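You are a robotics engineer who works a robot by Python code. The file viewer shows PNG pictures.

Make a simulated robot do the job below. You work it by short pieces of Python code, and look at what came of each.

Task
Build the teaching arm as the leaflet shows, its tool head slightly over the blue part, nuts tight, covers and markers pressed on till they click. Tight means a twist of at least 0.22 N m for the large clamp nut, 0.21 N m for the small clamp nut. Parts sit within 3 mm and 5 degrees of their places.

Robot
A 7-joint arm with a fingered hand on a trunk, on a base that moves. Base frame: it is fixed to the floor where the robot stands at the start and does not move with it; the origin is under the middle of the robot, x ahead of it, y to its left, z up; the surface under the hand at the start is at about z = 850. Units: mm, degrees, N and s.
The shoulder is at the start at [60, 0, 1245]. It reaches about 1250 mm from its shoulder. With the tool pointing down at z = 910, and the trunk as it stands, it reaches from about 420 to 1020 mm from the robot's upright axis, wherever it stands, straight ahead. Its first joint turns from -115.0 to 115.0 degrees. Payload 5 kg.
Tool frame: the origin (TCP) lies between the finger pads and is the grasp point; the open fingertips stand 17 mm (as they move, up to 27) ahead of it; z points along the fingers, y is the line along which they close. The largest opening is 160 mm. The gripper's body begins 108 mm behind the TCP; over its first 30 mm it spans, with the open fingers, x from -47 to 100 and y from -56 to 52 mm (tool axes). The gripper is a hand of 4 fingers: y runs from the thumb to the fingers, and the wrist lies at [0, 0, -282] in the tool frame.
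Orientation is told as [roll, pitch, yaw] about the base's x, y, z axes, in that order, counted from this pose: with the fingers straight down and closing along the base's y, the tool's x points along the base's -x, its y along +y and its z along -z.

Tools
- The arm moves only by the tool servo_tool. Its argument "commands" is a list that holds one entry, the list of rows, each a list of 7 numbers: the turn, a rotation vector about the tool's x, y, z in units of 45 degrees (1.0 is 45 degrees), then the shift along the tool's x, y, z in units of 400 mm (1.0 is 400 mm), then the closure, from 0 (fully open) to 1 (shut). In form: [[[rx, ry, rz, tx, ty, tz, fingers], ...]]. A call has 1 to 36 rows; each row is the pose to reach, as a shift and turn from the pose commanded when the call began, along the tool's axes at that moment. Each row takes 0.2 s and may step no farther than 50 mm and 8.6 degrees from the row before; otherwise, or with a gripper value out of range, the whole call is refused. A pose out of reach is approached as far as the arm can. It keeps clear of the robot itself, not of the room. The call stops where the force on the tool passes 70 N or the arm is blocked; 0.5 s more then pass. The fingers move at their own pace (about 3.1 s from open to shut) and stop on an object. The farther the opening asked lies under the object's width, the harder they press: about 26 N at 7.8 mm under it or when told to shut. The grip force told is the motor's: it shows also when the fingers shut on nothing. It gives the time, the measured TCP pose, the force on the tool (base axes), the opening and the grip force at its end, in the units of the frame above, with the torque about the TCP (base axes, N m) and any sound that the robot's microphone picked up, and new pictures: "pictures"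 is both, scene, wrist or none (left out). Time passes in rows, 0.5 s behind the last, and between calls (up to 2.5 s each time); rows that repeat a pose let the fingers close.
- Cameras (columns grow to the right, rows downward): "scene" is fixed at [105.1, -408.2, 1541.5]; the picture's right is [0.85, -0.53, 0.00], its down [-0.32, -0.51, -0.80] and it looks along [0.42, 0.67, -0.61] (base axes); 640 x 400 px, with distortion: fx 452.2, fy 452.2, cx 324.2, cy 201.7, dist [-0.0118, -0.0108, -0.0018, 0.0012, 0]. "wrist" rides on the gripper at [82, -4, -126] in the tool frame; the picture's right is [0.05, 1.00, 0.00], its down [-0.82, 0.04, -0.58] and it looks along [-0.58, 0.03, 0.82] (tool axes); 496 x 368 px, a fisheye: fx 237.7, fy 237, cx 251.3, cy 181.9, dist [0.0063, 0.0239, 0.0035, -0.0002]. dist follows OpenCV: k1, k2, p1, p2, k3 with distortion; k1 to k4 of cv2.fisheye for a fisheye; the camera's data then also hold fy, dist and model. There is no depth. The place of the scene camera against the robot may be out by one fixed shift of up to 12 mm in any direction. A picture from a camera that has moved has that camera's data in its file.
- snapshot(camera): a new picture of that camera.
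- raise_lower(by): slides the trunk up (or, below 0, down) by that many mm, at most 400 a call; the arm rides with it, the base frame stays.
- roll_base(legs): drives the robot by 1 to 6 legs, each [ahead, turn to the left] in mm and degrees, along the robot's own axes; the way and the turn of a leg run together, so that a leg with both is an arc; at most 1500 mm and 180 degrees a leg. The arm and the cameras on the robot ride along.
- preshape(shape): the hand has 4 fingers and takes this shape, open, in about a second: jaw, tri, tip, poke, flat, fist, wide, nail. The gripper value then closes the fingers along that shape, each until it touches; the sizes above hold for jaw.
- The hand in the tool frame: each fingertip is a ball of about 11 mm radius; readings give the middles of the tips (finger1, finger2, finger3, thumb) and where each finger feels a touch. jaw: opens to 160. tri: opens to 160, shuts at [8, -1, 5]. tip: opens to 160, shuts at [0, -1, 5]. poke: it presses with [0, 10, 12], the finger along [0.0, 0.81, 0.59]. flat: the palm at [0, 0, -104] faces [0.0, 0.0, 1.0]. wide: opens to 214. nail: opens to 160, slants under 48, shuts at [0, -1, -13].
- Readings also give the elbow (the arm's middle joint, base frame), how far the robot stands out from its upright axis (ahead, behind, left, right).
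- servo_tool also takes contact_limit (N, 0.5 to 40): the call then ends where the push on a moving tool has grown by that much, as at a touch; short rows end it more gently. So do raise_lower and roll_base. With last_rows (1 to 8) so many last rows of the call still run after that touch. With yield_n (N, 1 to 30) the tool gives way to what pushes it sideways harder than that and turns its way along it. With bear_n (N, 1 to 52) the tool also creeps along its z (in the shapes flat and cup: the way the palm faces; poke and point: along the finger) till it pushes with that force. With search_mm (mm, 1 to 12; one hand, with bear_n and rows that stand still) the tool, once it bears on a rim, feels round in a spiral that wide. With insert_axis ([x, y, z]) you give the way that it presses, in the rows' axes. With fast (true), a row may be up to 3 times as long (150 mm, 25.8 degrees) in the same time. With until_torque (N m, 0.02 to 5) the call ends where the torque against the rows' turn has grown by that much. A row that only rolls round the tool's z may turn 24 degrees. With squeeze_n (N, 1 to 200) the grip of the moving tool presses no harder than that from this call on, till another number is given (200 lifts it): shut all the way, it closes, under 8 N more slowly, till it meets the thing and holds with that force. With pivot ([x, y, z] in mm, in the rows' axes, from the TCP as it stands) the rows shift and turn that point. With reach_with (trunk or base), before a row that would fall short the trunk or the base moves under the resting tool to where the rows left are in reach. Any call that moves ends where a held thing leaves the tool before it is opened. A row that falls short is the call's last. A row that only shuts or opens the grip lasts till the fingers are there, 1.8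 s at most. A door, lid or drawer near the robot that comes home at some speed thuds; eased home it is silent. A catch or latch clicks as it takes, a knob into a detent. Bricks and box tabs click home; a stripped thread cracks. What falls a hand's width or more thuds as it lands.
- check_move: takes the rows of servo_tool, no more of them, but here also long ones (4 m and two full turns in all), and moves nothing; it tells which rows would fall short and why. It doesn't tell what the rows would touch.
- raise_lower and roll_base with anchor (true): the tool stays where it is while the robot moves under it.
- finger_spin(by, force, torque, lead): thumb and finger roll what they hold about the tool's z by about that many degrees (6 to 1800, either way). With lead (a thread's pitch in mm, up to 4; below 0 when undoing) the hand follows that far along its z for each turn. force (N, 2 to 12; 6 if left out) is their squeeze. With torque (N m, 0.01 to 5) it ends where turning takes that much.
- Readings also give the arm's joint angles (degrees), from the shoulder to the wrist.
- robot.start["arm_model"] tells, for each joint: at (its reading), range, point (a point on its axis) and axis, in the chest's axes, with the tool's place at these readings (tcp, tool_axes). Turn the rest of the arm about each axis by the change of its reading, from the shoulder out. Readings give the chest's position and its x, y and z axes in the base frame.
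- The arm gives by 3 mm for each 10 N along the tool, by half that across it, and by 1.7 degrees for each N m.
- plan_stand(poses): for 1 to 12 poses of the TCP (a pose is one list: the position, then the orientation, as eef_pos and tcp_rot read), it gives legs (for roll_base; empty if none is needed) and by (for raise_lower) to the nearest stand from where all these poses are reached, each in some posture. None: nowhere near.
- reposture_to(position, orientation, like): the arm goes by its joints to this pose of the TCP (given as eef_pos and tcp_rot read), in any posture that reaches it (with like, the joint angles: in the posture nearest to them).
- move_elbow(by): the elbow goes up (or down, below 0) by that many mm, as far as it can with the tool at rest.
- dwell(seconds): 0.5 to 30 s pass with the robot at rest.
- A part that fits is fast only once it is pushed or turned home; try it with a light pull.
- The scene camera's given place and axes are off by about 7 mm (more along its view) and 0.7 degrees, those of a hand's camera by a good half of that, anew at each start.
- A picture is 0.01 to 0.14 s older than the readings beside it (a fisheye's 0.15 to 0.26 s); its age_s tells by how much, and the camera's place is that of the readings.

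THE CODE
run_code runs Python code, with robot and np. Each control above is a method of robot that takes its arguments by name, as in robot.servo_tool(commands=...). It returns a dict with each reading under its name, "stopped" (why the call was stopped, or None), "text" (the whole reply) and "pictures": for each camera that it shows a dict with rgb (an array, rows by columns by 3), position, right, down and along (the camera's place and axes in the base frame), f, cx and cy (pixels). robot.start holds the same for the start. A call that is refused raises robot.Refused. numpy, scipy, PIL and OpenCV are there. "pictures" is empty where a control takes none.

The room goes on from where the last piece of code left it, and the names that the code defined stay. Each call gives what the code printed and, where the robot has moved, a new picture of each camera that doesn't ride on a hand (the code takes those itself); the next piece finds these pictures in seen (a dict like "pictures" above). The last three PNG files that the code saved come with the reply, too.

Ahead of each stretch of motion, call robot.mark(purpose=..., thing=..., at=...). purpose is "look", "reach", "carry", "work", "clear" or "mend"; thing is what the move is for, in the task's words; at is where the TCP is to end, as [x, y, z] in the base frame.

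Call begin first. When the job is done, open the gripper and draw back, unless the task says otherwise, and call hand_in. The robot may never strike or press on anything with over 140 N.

Request:
begin()

```text
The code runs in /workdir/runs/start0.
t: 0.0
eef_pos: [659.3, 155.1, 1181.7]
tcp_rot: [0.0, 0.0, 0.0]
ft_force: [-0.4, -0.3, -0.3]
ft_torque: [-0.04, 0.01, 0.02]
grip_width: 160.2
grasp_force: 0.1
shape: jaw
fingertips: [[30.8, 90.1, 7.5], [-0.9, 90.1, 7.8], [-30.3, 90.3, 7.7], [-0.9, -91.5, 3.4]]
joint angles: [4.4, 22.4, 23.7, 104.6, -10.7, 55.2, -66.2]
elbow: [287.1, 3.0, 1690.2]
trunk travel left (down, up): [-600.0, 390.0]
robot x, y, heading: [-0.9, 0.3, -0.3]
stands out: [724.0, 310.0, 354.0, 350.0]
chest position: [-0.3, -1.2, 1244.6]
chest axes: [[1.0, 0.0, -0.0001], [0.0, 1.0, -0.0001], [0.0001, 0.0001, 1.0]]
at 0 s; pictures: scene
```

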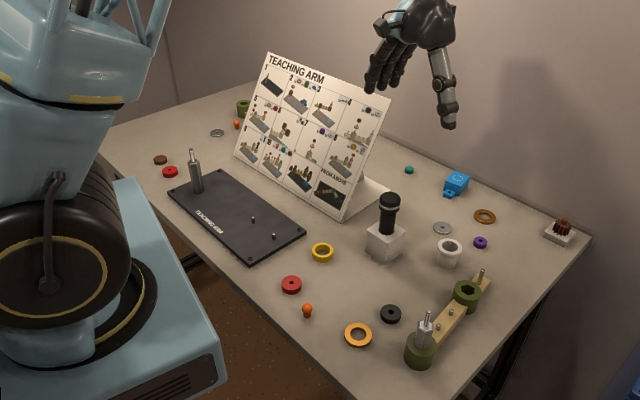

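```python
from PIL import Image
import cv2, json
print(robot.start.keys())
print(robot.start['arm_model'])
s=robot.snapshot(camera='scene'); w=robot.snapshot(camera='wrist')
print(s.keys()); print(s['text']); print(w['text'])
for n,r in (('scene',s),('wrist',w)):
    p=r['pictures'][n]
    print({k:v for k,v in p.items() if k!='rgb'})
    Image.fromarray(p['rgb']).resize((p['rgb'].shape[1]*3,p['rgb'].shape[0]*3),Image.LANCZOS).save(n+'0.png')
```

```text
dict_keys(['stopped', 'text', 't', 'eef_pos', 'tcp_rot', 'ft_force', 'ft_torque', 'grip_width', 'grasp_force', 'shape', 'fingertips', 'joint angles', 'elbow', 'trunk travel left (down, up)', 'robot x, y, heading', 'stands out', 'chest position', 'chest axes', 'pictures', 'arm_model'])
{'at': [4.39, 22.42, 23.66, 104.57, -10.73, 55.2, -66.17], 'range': [[-112.0, 112.0], [-18.0, 155.0], [-147.0, 147.0], [2.0, 147.0], [-164.0, 164.0], [-115.0, 115.0], [-172.0, 172.0]], 'point': [[59.9, -0.1, -99.9], [59.9, -0.1, 0.1], [116.8, -4.5, 138.5], [287.5, -0.3, 446.5], [423.7, 51.1, 397.2], [659.0, 155.1, 218.4], [659.0, 155.1, 148.4]], 'axis': [[0.0001, 0.0001, -1.0], [0.0766, 0.9971, 0.0001], [0.3802, -0.0293, 0.9244], [-0.2998, 0.9416, 0.1531], [0.7512, 0.3319, -0.5706], [-0.4041, 0.9147, 0.0002], [0.0001, 0.0003, -1.0]], 'slides': [False, False, False, False, False, False, False], 'tcp': [659.1, 155.2, -63.3], 'tool_axes': [[-1.0, -0.0001, -0.0001], [-0.0001, 1.0, 0.0003], [0.0001, 0.0003, -1.0]]}
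dict_keys(['stopped', 'text', 'taken', 'pictures'])
taken
taken
{'position': array([ 105.1, -408.2, 1541.5]), 'right': array([ 0.8455, -0.534 ,  0.    ]), 'down': array([-0.3237, -0.5124, -0.7954]), 'along': array([ 0.4248,  0.6725, -0.6061]), 'f': 452.2, 'cx': 324.2, 'cy': 201.7, 'fy': 452.2, 'dist': array([-0.0118, -0.0108, -0.0018,  0.0012,  0.    ]), 'model': 'radial', 'age_s': 0.084}
{'position': array([ 577.9,  152.3, 1307.9]), 'right': array([-5.100e-02,  9.987e-01, -3.000e-04]), 'down': array([0.8155, 0.0418, 0.5772]), 'along': array([ 0.5765,  0.0292, -0.8166]), 'f': 237.7, 'cx': 251.3, 'cy': 181.9, 'fy': 237.0, 'dist': array([ 0.0063,  0.0239,  0.0035, -0.0002]), 'model': 'fisheye', 'age_s': 0.219}
at 0 s; pictures: scene0.png, wrist0.png
```

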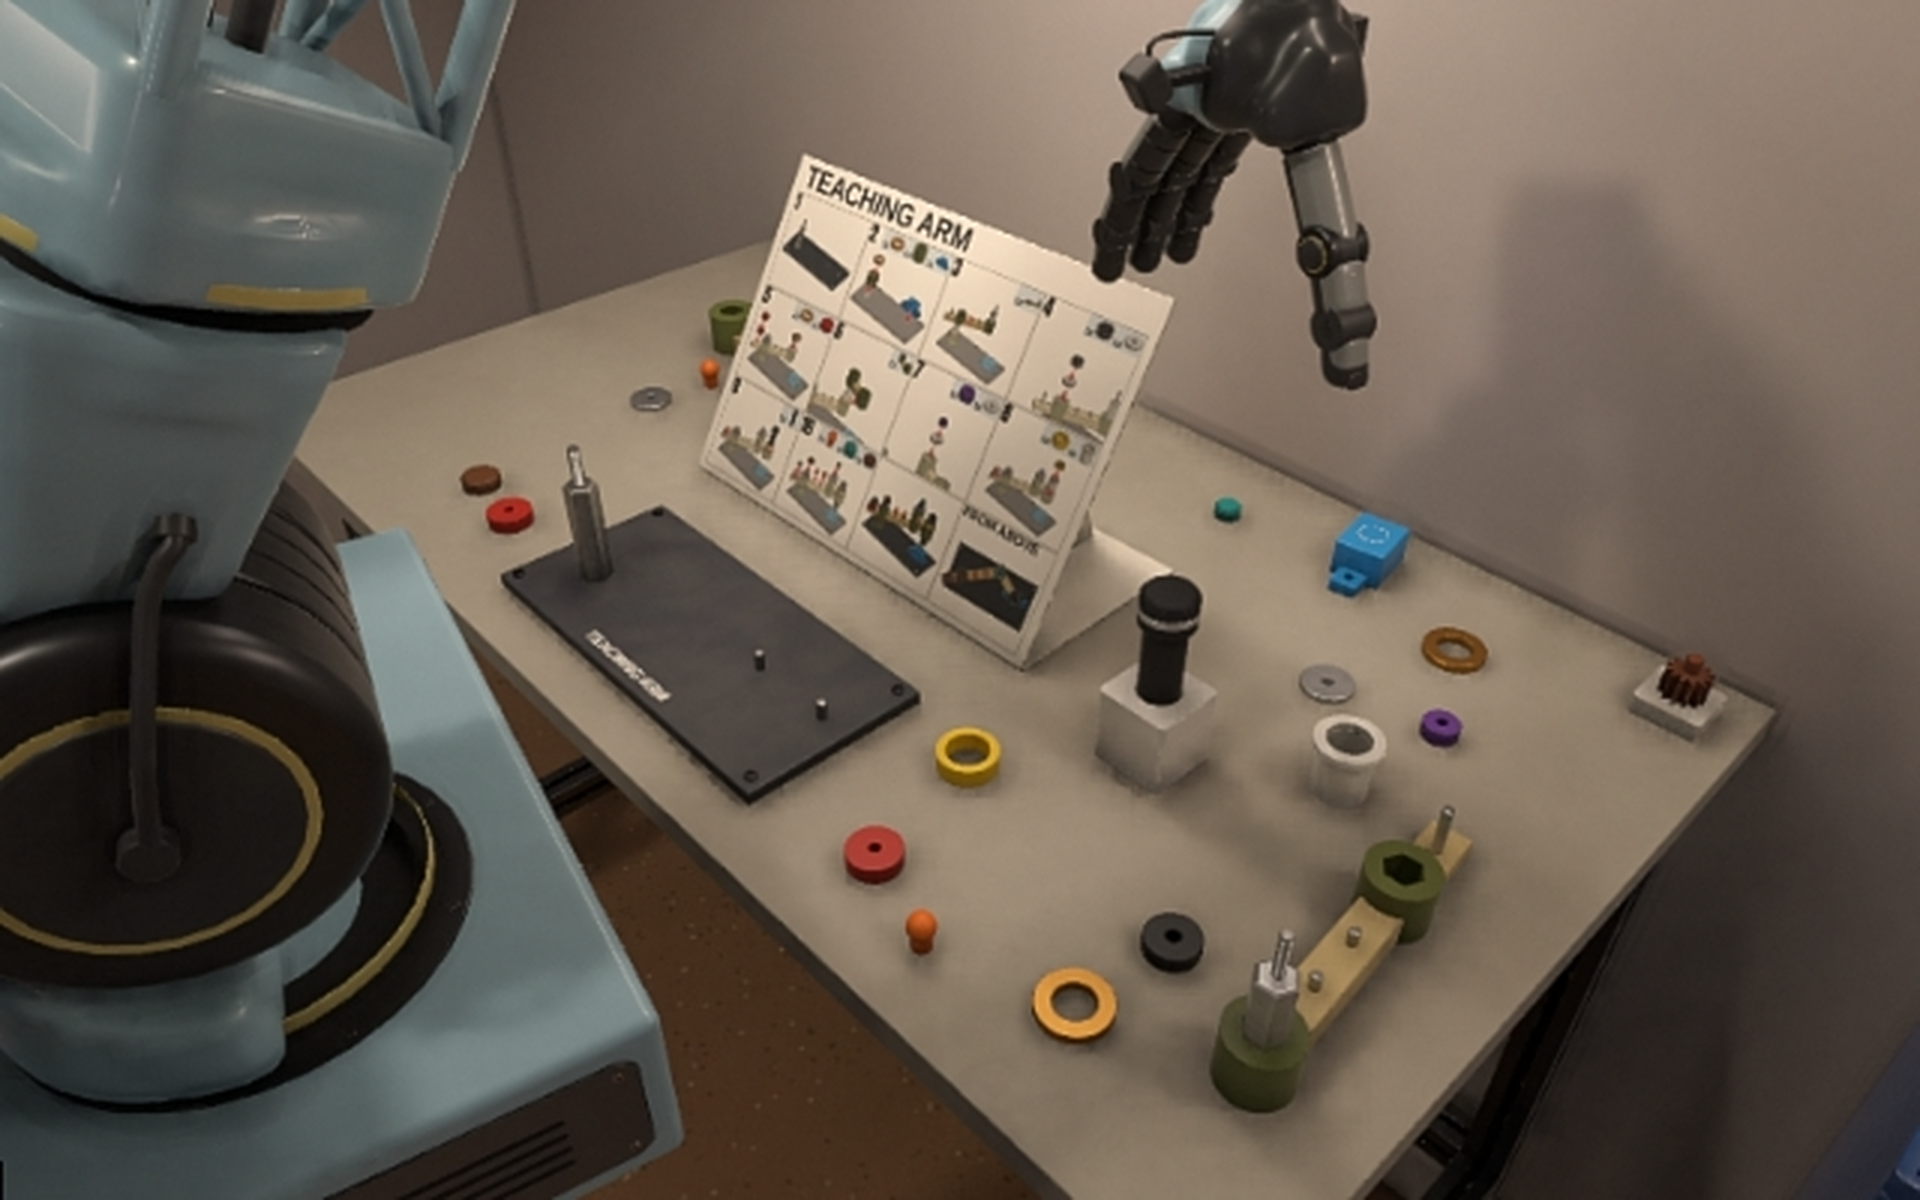

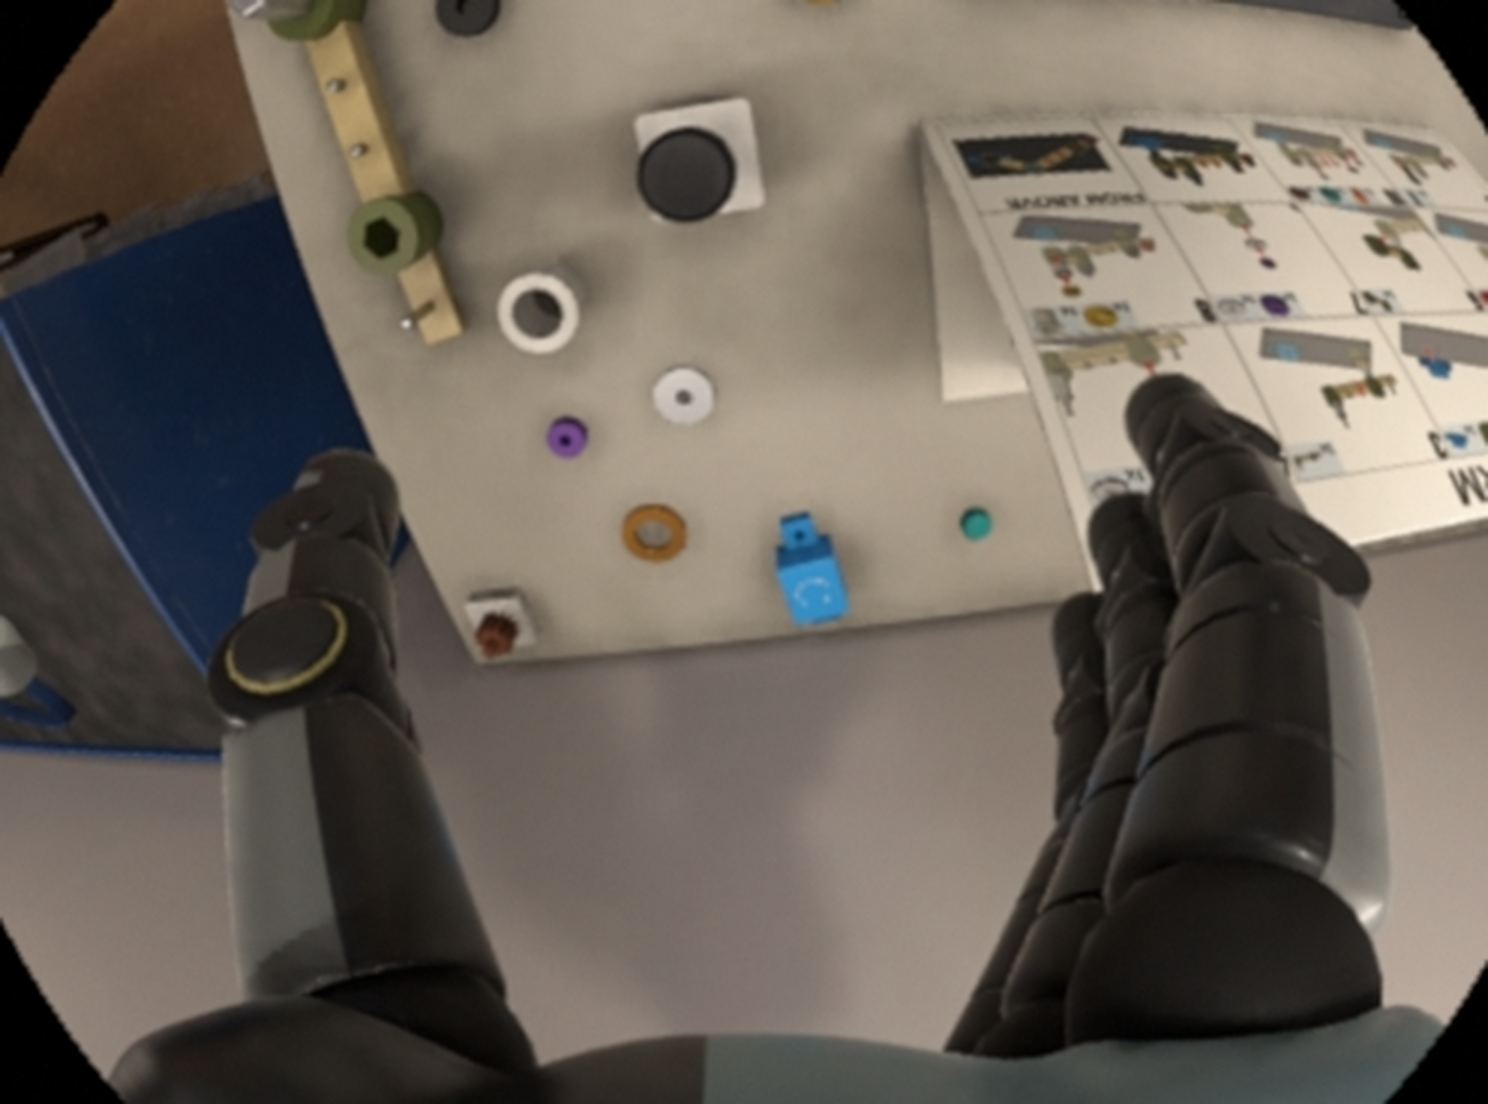

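```python
from scipy.spatial.transform import Rotation as Rot
np.set_printoptions(precision=2,suppress=True,linewidth=160)
S0=s['pictures']['scene']; W0=w['pictures']['wrist']
def Kmat(p): return np.array([[p['f'],0,p['cx']],[0,p['fy'],p['cy']],[0,0,1.]])
def camR(p): return np.array([p['right'],p['down'],p['along']]).T
def ray(p,u,v):
    pt=np.array([[[u,v]]],float)
    if p['model']=='fisheye':
        xd=(u-p['cx'])/p['f']; yd=(v-p['cy'])/p['fy']; td=np.hypot(xd,yd); k=p['dist']; t=td
        for i in range(20):
            t=t-(t*(1+k[0]*t**2+k[1]*t**4+k[2]*t**6+k[3]*t**8)-td)/(1+3*k[0]*t**2+5*k[1]*t**4+7*k[2]*t**6+9*k[3]*t**8)
        d=np.array([np.sin(t)*xd/max(td,1e-9),np.sin(t)*yd/max(td,1e-9),np.cos(t)])
    else:
        n=cv2.undistortPoints(pt,Kmat(p),np.array(p['dist']))[0,0]; d=np.array([n[0],n[1],1.])
    d=camR(p)@d
    return d/np.linalg.norm(d)
def onz(p,u,v,z):
    d=ray(p,u,v); o=np.array(p['position']); return o+d*(z-o[2])/d[2]
def proj(p,X):
    X=np.atleast_2d(np.array(X,float)); c=(X-np.array(p['position']))@np.linalg.inv(camR(p)).T
    if p['model']=='fisheye':
        r=np.hypot(c[:,0],c[:,1]); t=np.arctan2(r,c[:,2]); k=p['dist']
        td=t*(1+k[0]*t**2+k[1]*t**4+k[2]*t**6+k[3]*t**8); r=np.maximum(r,1e-9)
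        return np.c_[p['cx']+p['f']*td*c[:,0]/r,p['cy']+p['fy']*td*c[:,1]/r]
    o,_=cv2.projectPoints(c,np.zeros(3),np.zeros(3),Kmat(p),np.array(p['dist'])); return o[:,0]
def tri(obs):
    A=np.zeros((3,3));b=np.zeros(3)
    for p,u,v in obs:
        d=ray(p,u,v);M=np.eye(3)-np.outer(d,d);A+=M;b+=M@np.array(p['position'])
    X=np.linalg.solve(A,b)
    return X,[float(np.linalg.norm(np.cross(X-np.array(p['position']),ray(p,u,v)))) for p,u,v in obs]
def c3(x): return (x+0.5)/3-0.5
pairs={'teal':((1227,506),(976,524)),'washerL':((1327,682),(684,397)),'purple':((1441,722),(566,439)),'brownring':((1454,646),(654,533)),
'white':((1349,738),(538,313)),'blacktop':((1170,594),(686,175)),'blue':((1373,533),(813,595)),'blacknut':((1173,936),(466,8)),'hexhole':((1403,868),(381,238)),'leafBR':((1024,664),(924,121)),'tablecorner':((1775,710),(479,660)),'gear':((1694,660),(494,648))}
for k,(a,b) in pairs.items():
    print(k,*tri([(S0,c3(a[0]),c3(a[1])),(W0,c3(b[0]),c3(b[1]))]), onz(S0,c3(a[0]),c3(a[1]),850), onz(W0,c3(b[0]),c3(b[1]),850))
for k,a in {'leafBL':(700,466),'plate1':(502,577),'plate2':(662,506),'plate3':(920,697),'plate4':(750,797),'post':(596,576),'pin1':(760,668),'pin2':(821,717),'brown':(481,480),'red1':(510,516),'washerS':(651,399),'orange1':(710,385),'green':(732,342),'yellow':(968,765),'red2':(874,860),'orange2':(921,948),'orangering':(1074,1005),'link1':(1257,1080),'link2':(1400,915),'tbl':(1070,1198),'tbl2':(295,458),'tbl3':(335,380),'tbl4':(770,242)}.items():
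    print(k,onz(S0,c3(a[0]),c3(a[1]),850))
im=Image.fromarray(S0['rgb']).crop((225,45,400,230)).resize((175*7,185*7),Image.LANCZOS); im.save('leaf.png')
```

```text
teal [849.64 334.68 874.42] [4.974841395078981, 4.974841395079324] [871.16 362.98 850.  ] [870.09 342.76 850.  ]
washerL [765.14 116.91 863.02] [5.520592113817718, 5.520592113817665] [771.31 128.04 850.  ] [776.03 112.93 850.  ]
purple [796.8   34.04 869.93] [4.684323882396248, 4.684323882395852] [811.2   47.57 850.  ] [811.74  25.95 850.  ]
brownring [876.09  93.4  866.95] [3.8801880496633987, 3.8801880496634724] [890.   105.85 850.  ] [892.08  89.31 850.  ]
white [694.5   32.59 905.23] [4.863582744684885, 4.863582744684798] [739.65  72.   850.  ] [715.47  12.83 850.  ]
blacktop [ 603.79  128.45 1003.23] [4.8773415132191875, 4.877341513219125] [740.05 284.14 850.  ] [622.71 111.99 850.  ]
blue [903.95 214.11 896.47] [5.341773174635856, 5.341773174635566] [953.39 258.11 850.  ] [947.82 219.29 850.  ]
blacknut [507.57 -15.8  866.43] [6.488022146310403, 6.4880221463103025] [511.64  -2.72 850.  ] [510.18 -26.38 850.  ]
hexhole [643.85 -67.95 898.7 ] [5.330213161195609, 5.3302131611956565] [678.29 -40.64 850.  ] [656.78 -98.3  850.  ]
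leafBR [574.53 254.57 865.82] [3.8452876526292274, 3.845287652629386] [583.05 273.29 850.  ] [577.32 255.44 850.  ]
tablecorner [1038.48  -82.03  853.4 ] [3.0323360120811444, 3.0323360120811813] [1038.1   -80.87  850.  ] [1046.19  -85.61  850.  ]
gear [972.49 -39.79 902.84] [3.0340241027369124, 3.034024102736909] [1038.89   -9.97  850.  ] [1028.65  -66.82  850.  ]
leafBL [484.55 691.43 850.  ]
plate1 [265.83 612.38 850.  ]
plate2 [426.22 644.16 850.  ]
plate3 [492.75 283.12 850.  ]
plate4 [335.72 254.57 850.  ]
post [335.57 570.22 850.  ]
pin1 [402.95 381.01 850.  ]
pin2 [417.37 303.38 850.  ]
brown [296.08 780.16 850.  ]
red1 [300.78 703.36 850.  ]
washerS [494.42 844.36 850.  ]
orange1 [559.49 839.75 850.  ]
green [621.63 921.06 850.  ]
yellow [484.15 199.56 850.  ]
red2 [381.54 155.56 850.  ]
orange2 [370.83  74.94 850.  ]
orangering [427.55 -11.78 850.  ]
link1 [ 486.6 -110.5  850. ]
link2 [646.68 -68.21 850.  ]
tbl [ 353.49 -111.4   850.  ]
tbl2 [151.64 919.57 850.  ]
tbl3 [ 220.35 1068.21  850.  ]
tbl4 [ 782.48 1159.76  850.  ]
at 0 s; pictures: leaf.png
```

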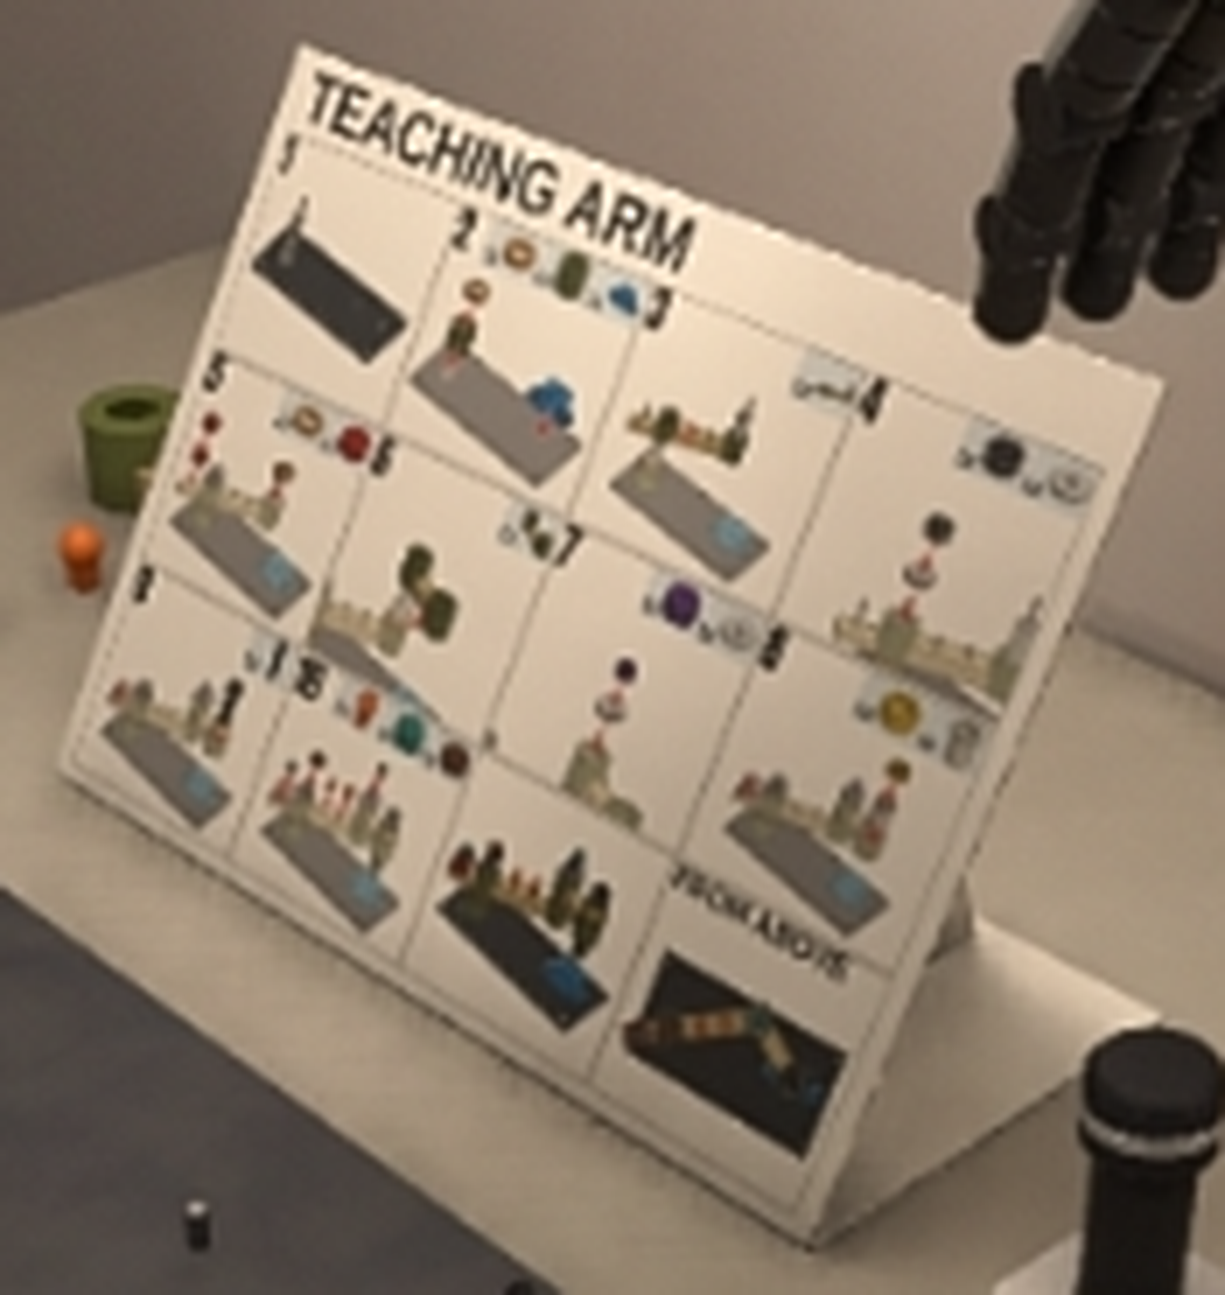

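```python
BR=onz(S0,c3(1024),c3(664),855); BL=onz(S0,c3(700),c3(466),855)
e=(BL-BR)/np.linalg.norm(BL-BR); print(BR,BL,e,np.linalg.norm(BL-BR))
def onplane(p,u,v,P,n):
    d=ray(p,u,v);o=np.array(p['position']);return o+d*((P-o)@n)/(d@n)
TR=onplane(S0,c3(1173),c3(298),BR,e); TL=onplane(S0,c3(804),c3(154),BL,e); print(TR,TL,np.linalg.norm(TR-BR))
for z in (250,300,350,400): print(z,onz(S0,c3(650),c3(1015),z),onz(S0,c3(405),c3(530),z))
R0=np.diag([-1.,1,-1])
def RPY(r,p,y): return Rot.from_euler('xyz',[r,p,y],degrees=True).as_matrix()@R0
def toRPY(R): return Rot.from_matrix(R@R0.T).as_euler('xyz',degrees=True)
class St: pass
G=St(); G.p=np.array(robot.start['eef_pos'],float); G.R=RPY(*robot.start['tcp_rot']); G.g=0.0; G.last=robot.start
def row(p,R,g):
    rv=Rot.from_matrix(G.R.T@R).as_rotvec(degrees=True)/45
    return [*map(float,rv),*map(float,G.R.T@(np.array(p)-G.p)/400),float(g)]
def chk(poses):
    r=robot.check_move(commands=[[row(p,R,G.g) for p,R in poses]]); print(r['text'])
chk([([520,300,1130],RPY(0,-20,12)),([450,380,1030],RPY(0,-45,12)),([420,540,1030],RPY(0,-45,12))])
print(RPY(0,-45,12))
help(robot.servo_tool)
```

```text
[579.59 268.36 855.  ] [481.81 683.48 855.  ] [-0.23  0.97  0.  ] 426.4818301171455
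[ 728.69  303.48 1115.1 ] [ 633.76  719.27 1119.08] 301.8522000247162
250 [294.51 575.8  250.  ] [ 305.59 1720.97  250.  ]
300 [287.17 537.71 300.  ] [ 297.83 1638.54  300.  ]
350 [279.84 499.61 350.  ] [ 290.07 1556.11  350.  ]
400 [272.51 461.52 400.  ] [ 282.31 1473.68  400.  ]
every row is in reach
fingertips at the last pose, as now bent (base frame): [[385.0, 625.0, 1004.0], [406.0, 629.0, 1025.0], [427.0, 634.0, 1046.0], [442.0, 451.0, 1027.0]]
[[-0.69 -0.21  0.69]
 [-0.15  0.98  0.15]
 [-0.71  0.   -0.71]]
Help on function call in module __main__:

call(**given)
at 0 s; pictures: scene
```

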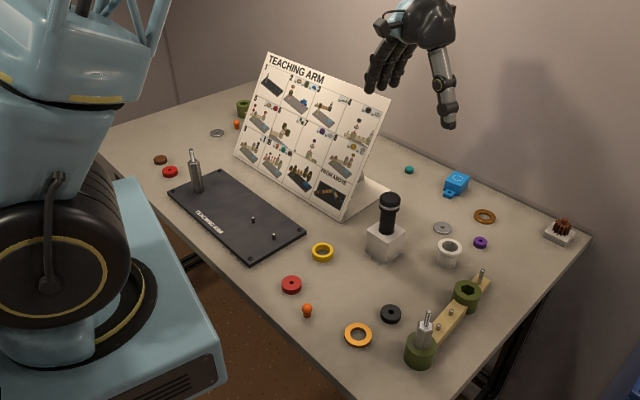

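```python
from scipy.spatial.transform import Slerp
import pickle
PICS=[]
def upd(r,p=None,R=None):
    G.last=r
    G.mp=np.array(r['eef_pos'],float); G.mR=RPY(*r['tcp_rot'])
    if p is None or r['stopped']: G.p=G.mp.copy(); G.R=G.mR.copy()
    else: G.p=np.array(p,float); G.R=R
def show(r):
    print('t',r['t'],'pos',r['eef_pos'],'rot',r['tcp_rot'],'F',r['ft_force'],'T',r['ft_torque'],'w',r['grip_width'],'gf',r['grasp_force'],'stop',r['stopped'])
    keys=('t:','eef_pos','tcp_rot','ft_force','ft_torque','grip_width','grasp_force','shape','elbow','trunk travel','robot x','stands out','chest')
    for l in r['text'].split('\n'):
        if l.strip() and not l.startswith(keys): print('   ',l)
def path(wps,v=45,wv=7.5,blend=40,ease=True):
    # wps: list of (p,R,g); rounded polyline sampled into rows
    P=[G.p]+[np.array(a[0],float) for a in wps]; Rs=[G.R]+[a[1] for a in wps]; gs=[G.g]+[a[2] for a in wps]
    pts=[P[0]]; par=[0.]
    for i in range(1,len(P)):
        if i<len(P)-1:
            l0=np.linalg.norm(P[i]-P[i-1]); l1=np.linalg.norm(P[i+1]-P[i])
            f0=min(blend/max(l0,1e-6),0.5); f1=min(blend/max(l1,1e-6),0.5)
            a=P[i]+(P[i-1]-P[i])*f0; b=P[i]+(P[i+1]-P[i])*f1
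            p0,s0=pts[-1],par[-1]
            for t in np.linspace(0,1,30)[1:]: pts.append(p0+(a-p0)*t); par.append(s0+(i-f0-s0)*t)
            for t in np.linspace(0,1,20)[1:]:
                pts.append((1-t)**2*a+2*t*(1-t)*P[i]+t*t*b); par.append((1-t)**2*(i-f0)+2*t*(1-t)*i+t*t*(i+f1))
        else:
            p0,s0=pts[-1],par[-1]
            for t in np.linspace(0,1,30)[1:]: pts.append(p0+(P[i]-p0)*t); par.append(s0+(i-s0)*t)
    pts=np.array(pts); par=np.clip(np.array(par),0,len(P)-1)
    sl=Slerp(np.arange(len(P)),Rot.from_matrix(Rs)); rr=sl(par)
    da=np.degrees((rr[:-1].inv()*rr[1:]).magnitude()); dd=np.linalg.norm(np.diff(pts,axis=0),axis=1)
    T=np.r_[0,np.cumsum(np.maximum(np.maximum(dd/v,da/wv),1e-6))]
    tot=T[-1]
    if ease and tot>1.5:
        n=int(np.ceil(tot+1.2)); wts=np.ones(n); wts[0]=0.55; wts[-1]=0.3; 
        if n>3: wts[-2]=0.8
        while tot/wts.sum()>1.0:
            wts=np.insert(wts,1,1.0)
    else:
        n=max(1,int(np.ceil(tot))); wts=np.ones(n)
    ts=np.cumsum(wts)/wts.sum()*tot
    out=[]
    for t in ts:
        s_=min(np.interp(t,T,par),len(P)-1)
        out.append((np.array([np.interp(t,T,pts[:,k]) for k in range(3)]),sl(s_).as_matrix(),float(np.interp(s_,np.arange(len(P)),gs))))
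    out[-1]=(P[-1],Rs[-1],gs[-1])
    return out
def run(poses,quiet=False,**kw):
    r=None
    while poses:
        ch,poses=poses[:36],poses[36:]
        r=robot.servo_tool(commands=[[row(*a) for a in ch]],**kw)
        upd(r,ch[-1][0],ch[-1][1]); G.g=ch[-1][2]
        if r['stopped']: break
    if not quiet: show(r)
    return r
def go(wps,v=45,wv=7.5,blend=40,hold=0,**kw):
    ps=path(wps,v,wv,blend); ps+= [ps[-1]]*hold
    return run(ps,**kw)
def snap(name,cam='wrist',scale=3,rot=False):
    p=robot.snapshot(camera=cam)['pictures'][cam]; p=dict(p); p['name']=name; p['tcp']=G.mp.copy(); p['R']=G.mR.copy(); p['cp']=G.p.copy(); p['cR']=G.R.copy()
    PICS.append(p); 
    if scale:
        im=Image.fromarray(p['rgb']).resize((p['rgb'].shape[1]*scale,p['rgb'].shape[0]*scale),Image.BICUBIC)
        if rot: im=im.rotate(180)
        im.save(name+'.png')
    return p
CAMT=np.array([82,-4,-126.])
LC=(BR+BL+TR+TL)/4; Lu=(TR-BR+TL-BL); Lu/=np.linalg.norm(Lu); Ln=np.cross(Lu,e); Ln/=np.linalg.norm(Ln)
if Ln[2]<0: Ln=-Ln
print(LC,Ln)
def rectify(p,C,ex,ey,w,h,ppm):
    xs=(np.arange(int(w*ppm))+.5)/ppm-w/2; ys=(np.arange(int(h*ppm))+.5)/ppm-h/2
    X=np.array(C,float)+xs[None,:,None]*np.array(ex,float)+ys[:,None,None]*np.array(ey,float)
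    uv=proj(p,X.reshape(-1,3)).reshape(len(ys),len(xs),2).astype(np.float32)
    return cv2.remap(p['rgb'],uv[...,0],uv[...,1],cv2.INTER_CUBIC)
Rv=RPY(0,-38,13.3)
cam=LC+Ln*215-e*95+Lu*5
pv=cam-Rv@CAMT; print(pv, [(pv+Rv@np.array(a)-LC)@Ln for a in ([-50,90,17],[-50,-90,17],[50,90,17])])
robot.mark(purpose='look',thing='leaflet',at=list(map(float,pv)))
r=go([([520,220,1140],RPY(0,-15,6),0),(pv,Rv,0)],blend=100)
p=snap('L1',rot=True)
Image.fromarray(rectify(p,LC,-e,-Lu,460,340,3.5)).save('L1r.png')
```

```text
[605.96 493.65 986.05] [-0.84 -0.2   0.51]
[ 587.44  395.91 1050.8 ] [np.float64(33.68788200898802), np.float64(33.564936991989235), np.float64(70.26998025167812)]
t 2.8 pos [586.2, 395.6, 1050.4] rot [0.2, -38.0, 13.1] F [-0.3, 0.3, -0.7] T [0.03, 0.01, -0.04] w 160.2 gf 0.0 stop None
    fingertips: [[30.2, 90.0, 6.1], [-0.3, 90.2, 5.9], [-30.2, 89.5, 6.4], [-0.9, -91.5, 3.4]]
    joint angles: [-29.3, 28.3, 18.1, 127.2, -109.1, 27.6, 42.7]
    joints allow a turn about the tool's z of: [180.0, -280.0]
at 3 s; pictures: scene, L1.png, L1r.png
```

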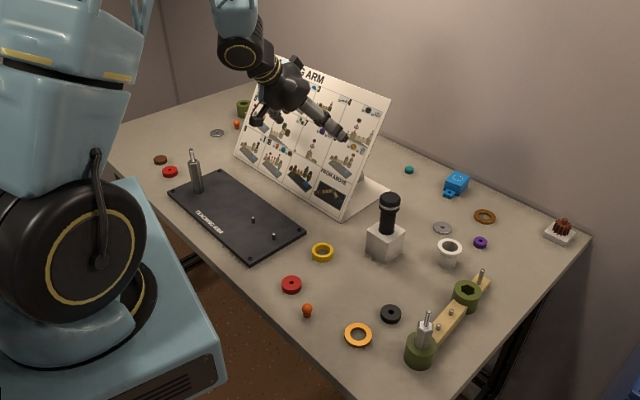

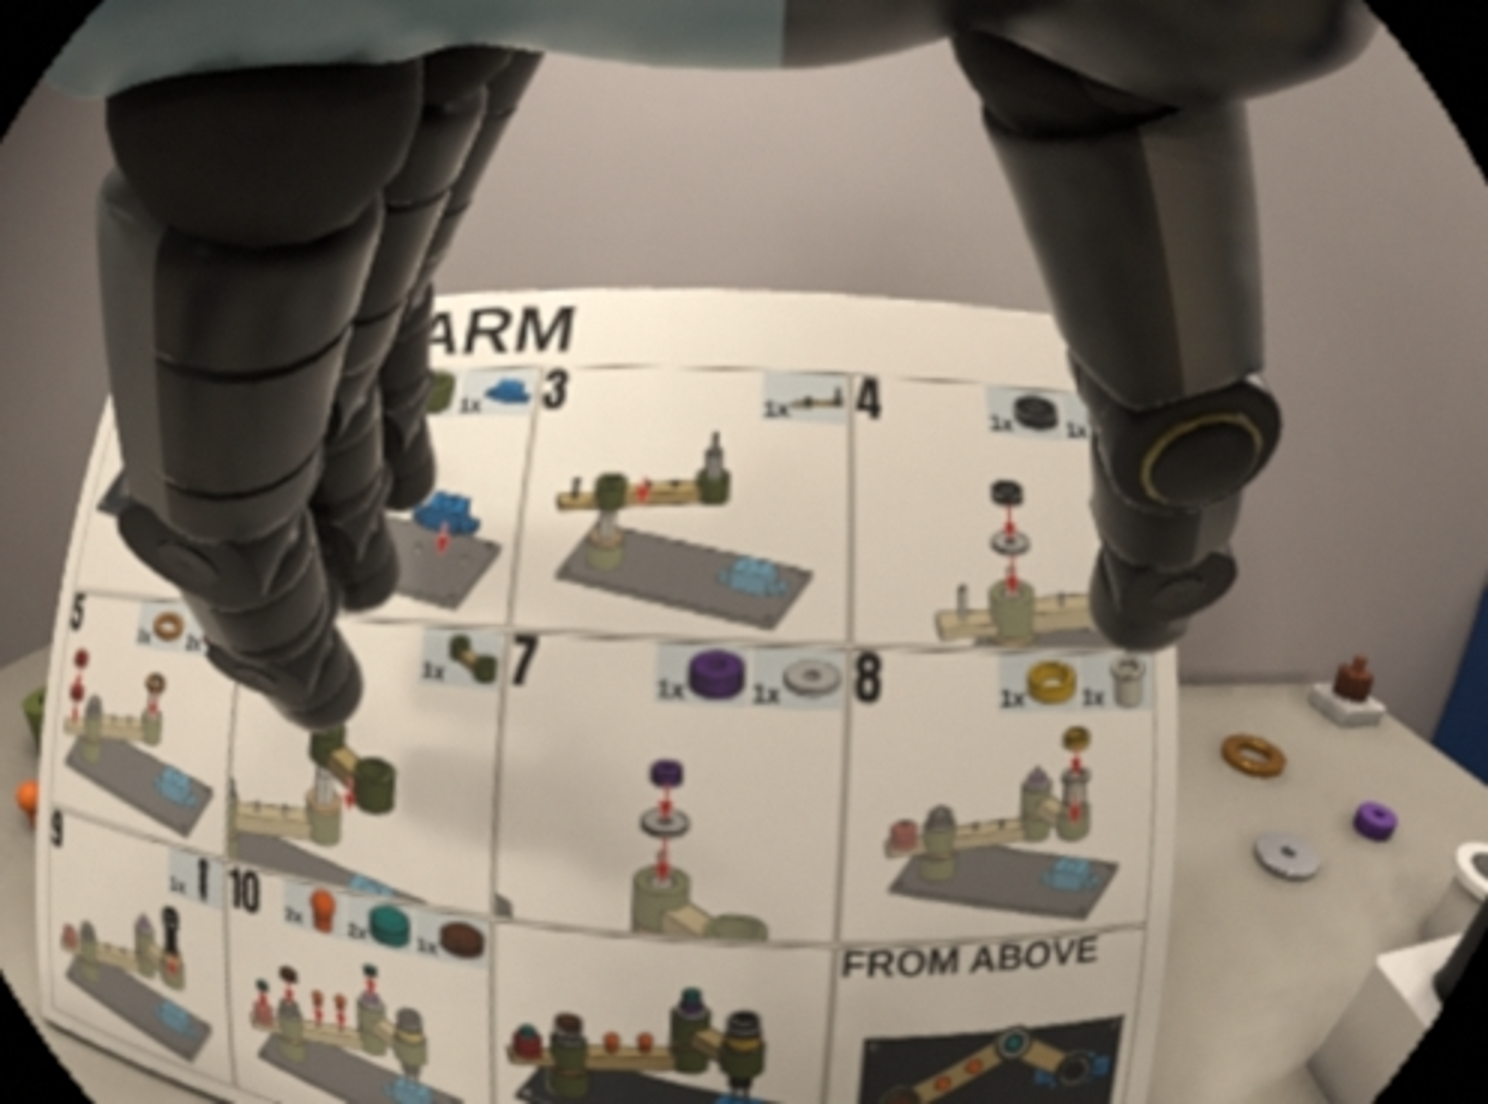

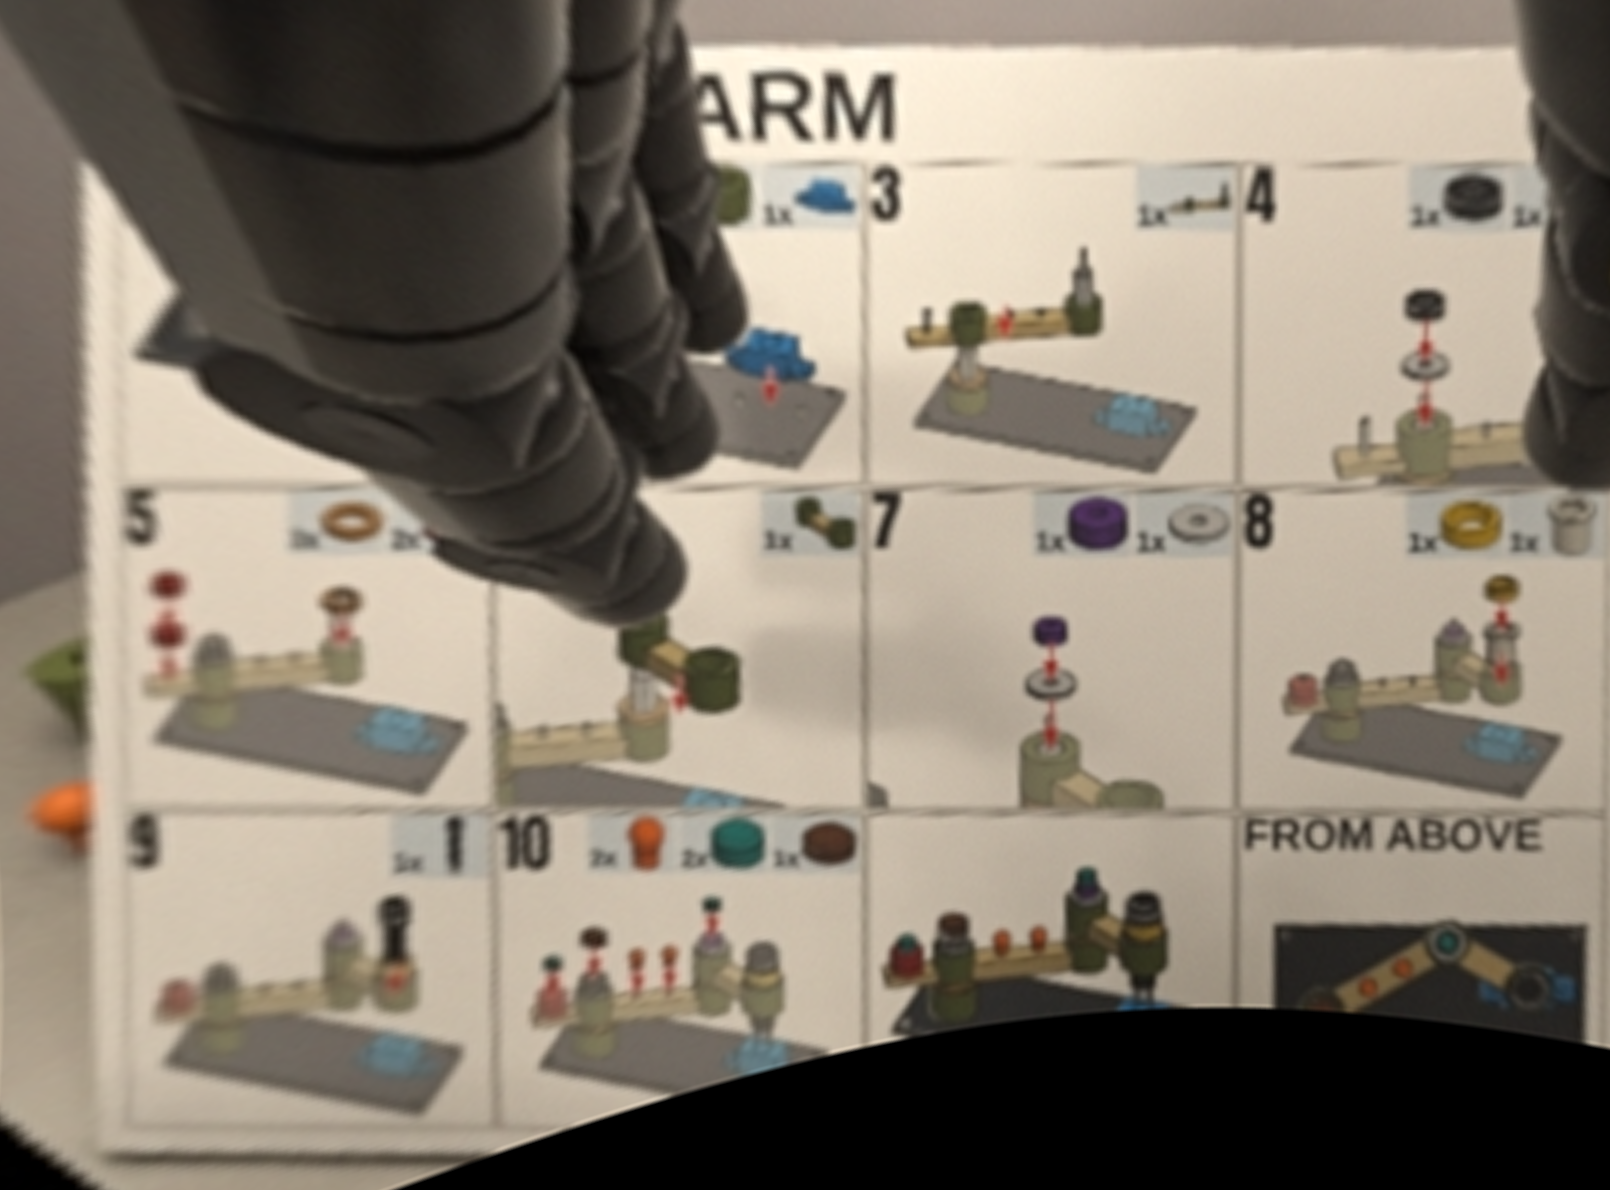

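```python
Rv=RPY(0,-24,13.3)
cam=LC+Ln*228+e*85-Lu*10
pv=cam-Rv@CAMT; print(pv, [(pv+Rv@np.array(a)-LC)@Ln for a in ([-50,90,17],[-50,-90,17],[50,90,17],[-50,0,-167])])
robot.mark(purpose='look',thing='leaflet',at=list(map(float,pv)))
r=go([(pv,Rv,0)])
p=snap('L2',rot=True)
Image.fromarray(rectify(p,LC,-e,-Lu,460,340,3.5)).save('L2r.png')
```

```text
[ 512.25  563.11 1011.54] [np.float64(35.010843012570454), np.float64(34.88789799557157), np.float64(93.0216041861942), np.float64(184.8246492587223)]
t 4.5 pos [512.2, 564.6, 1011.6] rot [-0.3, -23.9, 13.4] F [1.2, 1.4, 0.1] T [-0.02, 0.01, 0.01] w 160.2 gf 0.0 stop None
    fingertips: [[30.2, 90.0, 6.1], [-0.3, 90.2, 5.9], [-30.2, 89.5, 6.4], [-0.9, -91.5, 3.4]]
    joint angles: [-36.4, 40.1, 27.8, 107.6, -67.7, 36.6, 9.3]
    joints allow a turn about the tool's z of: [260.0, -180.0]
at 4 s; pictures: scene, L2.png, L2r.png
```

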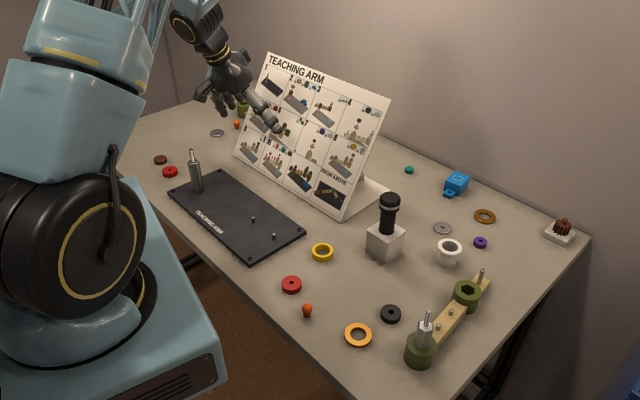

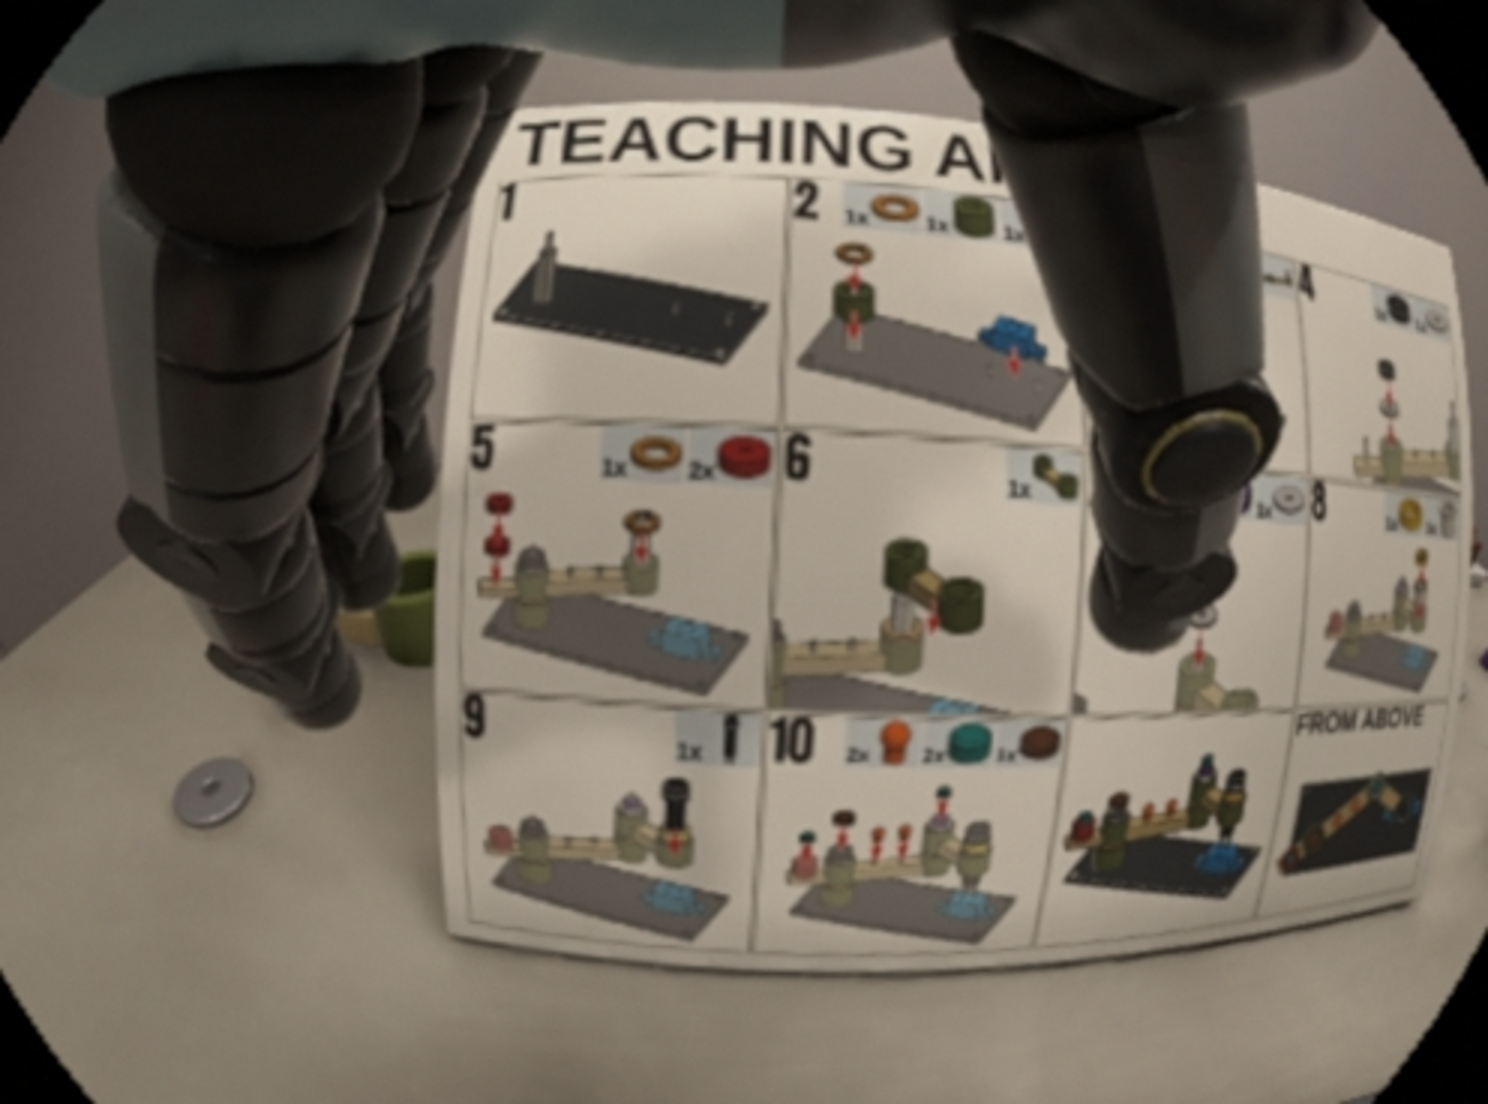

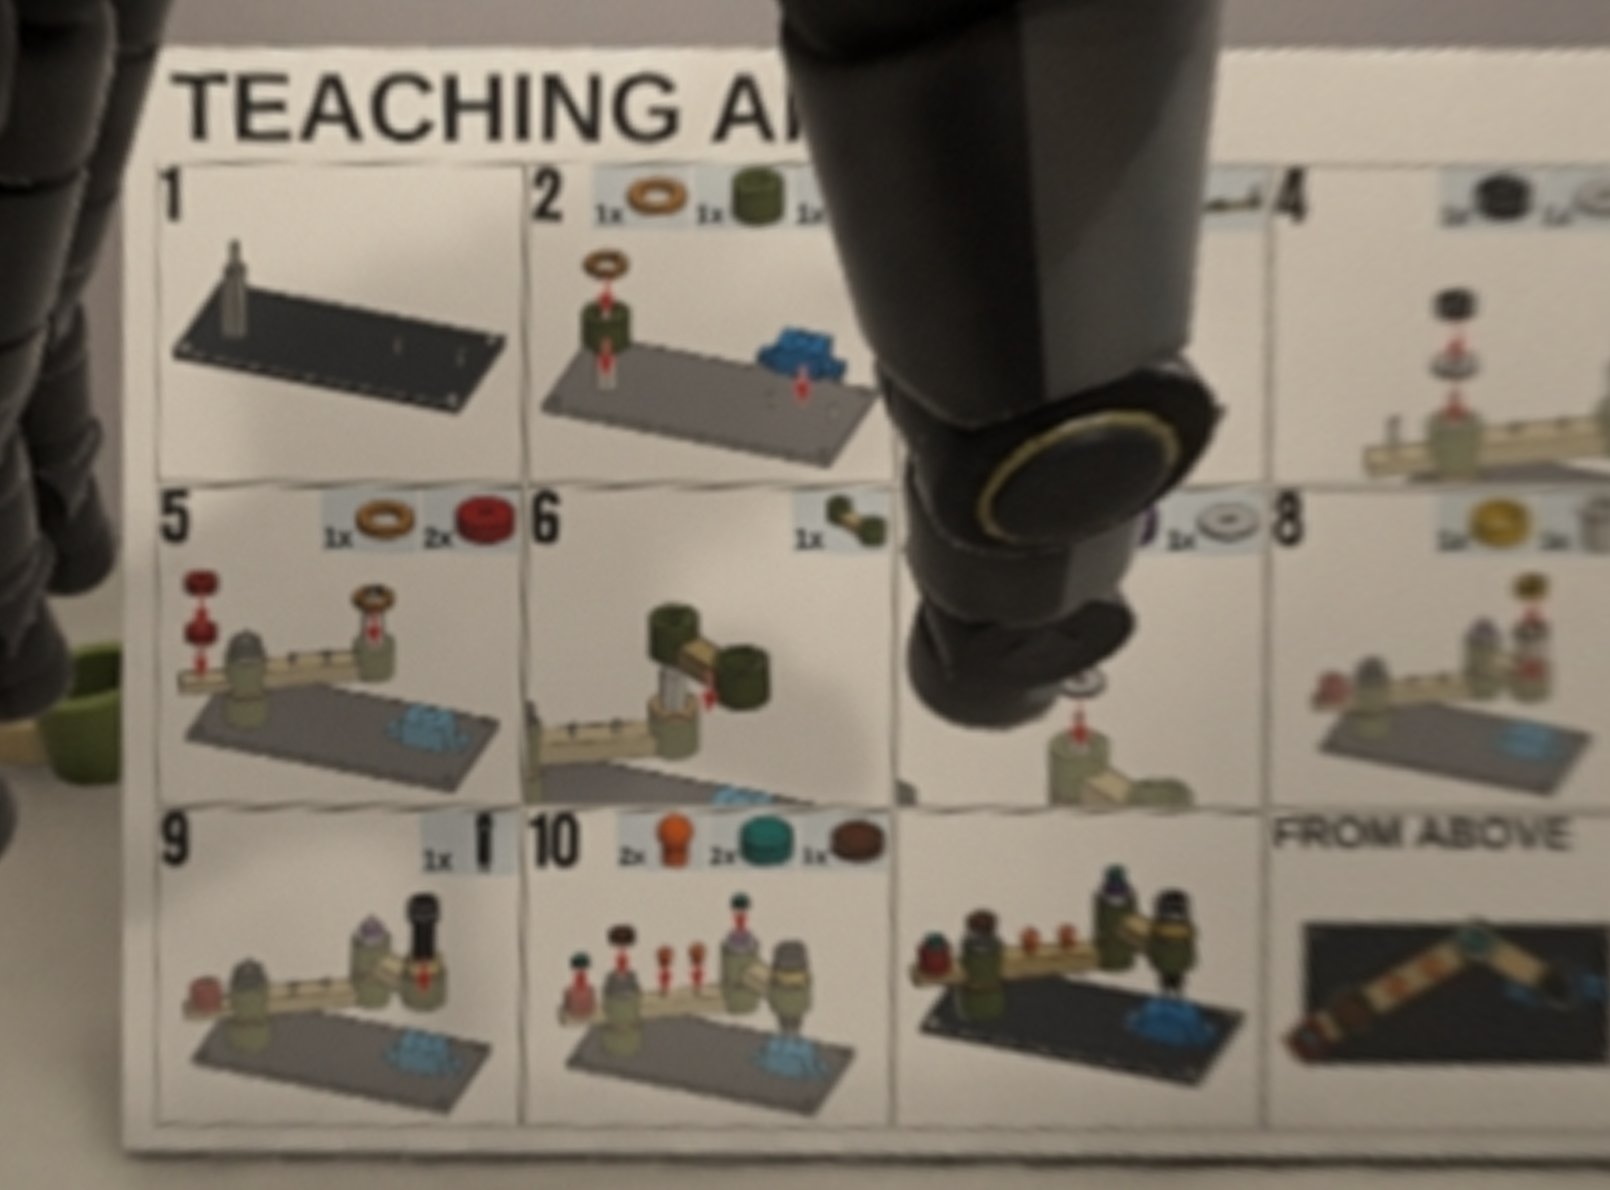

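```python
chk([([460,660,1100],RPY(0,-12,10)),([480,760,1170],RPY(0,0,0)),([590,750,1205],RPY(0,0,-50))])
chk([([460,660,1100],RPY(0,-12,10)),([480,760,1170],RPY(0,0,0)),([570,790,1200],RPY(0,0,-35))])
p=PICS[-1]
def r3(x,y): return (495-c3(x),367-c3(y))
print(onz(p,*r3(425,575),895),onz(p,*r3(212,790),855))
```

```text
every row is in reach
fingertips at the last pose, as now bent (base frame): [[639.0, 831.0, 1199.0], [659.0, 808.0, 1199.0], [678.0, 785.0, 1199.0], [519.0, 691.0, 1201.0]]
would fall short: row 3 (row 3: the arm is stretched; short by 8.0 mm and 3.0 degrees; the last pose is in reach with the trunk moved by 50.0 mm; with reach_with the robot looks for a place from which the rows are in reach)
fingertips at the last pose, as now bent (base frame): [[597.0, 881.0, 1194.0], [621.0, 864.0, 1194.0], [646.0, 847.0, 1194.0], [517.0, 715.0, 1196.0]]
[639.88 771.54 895.  ] [490.72 811.11 855.  ]
at 4 s; pictures: scene
```

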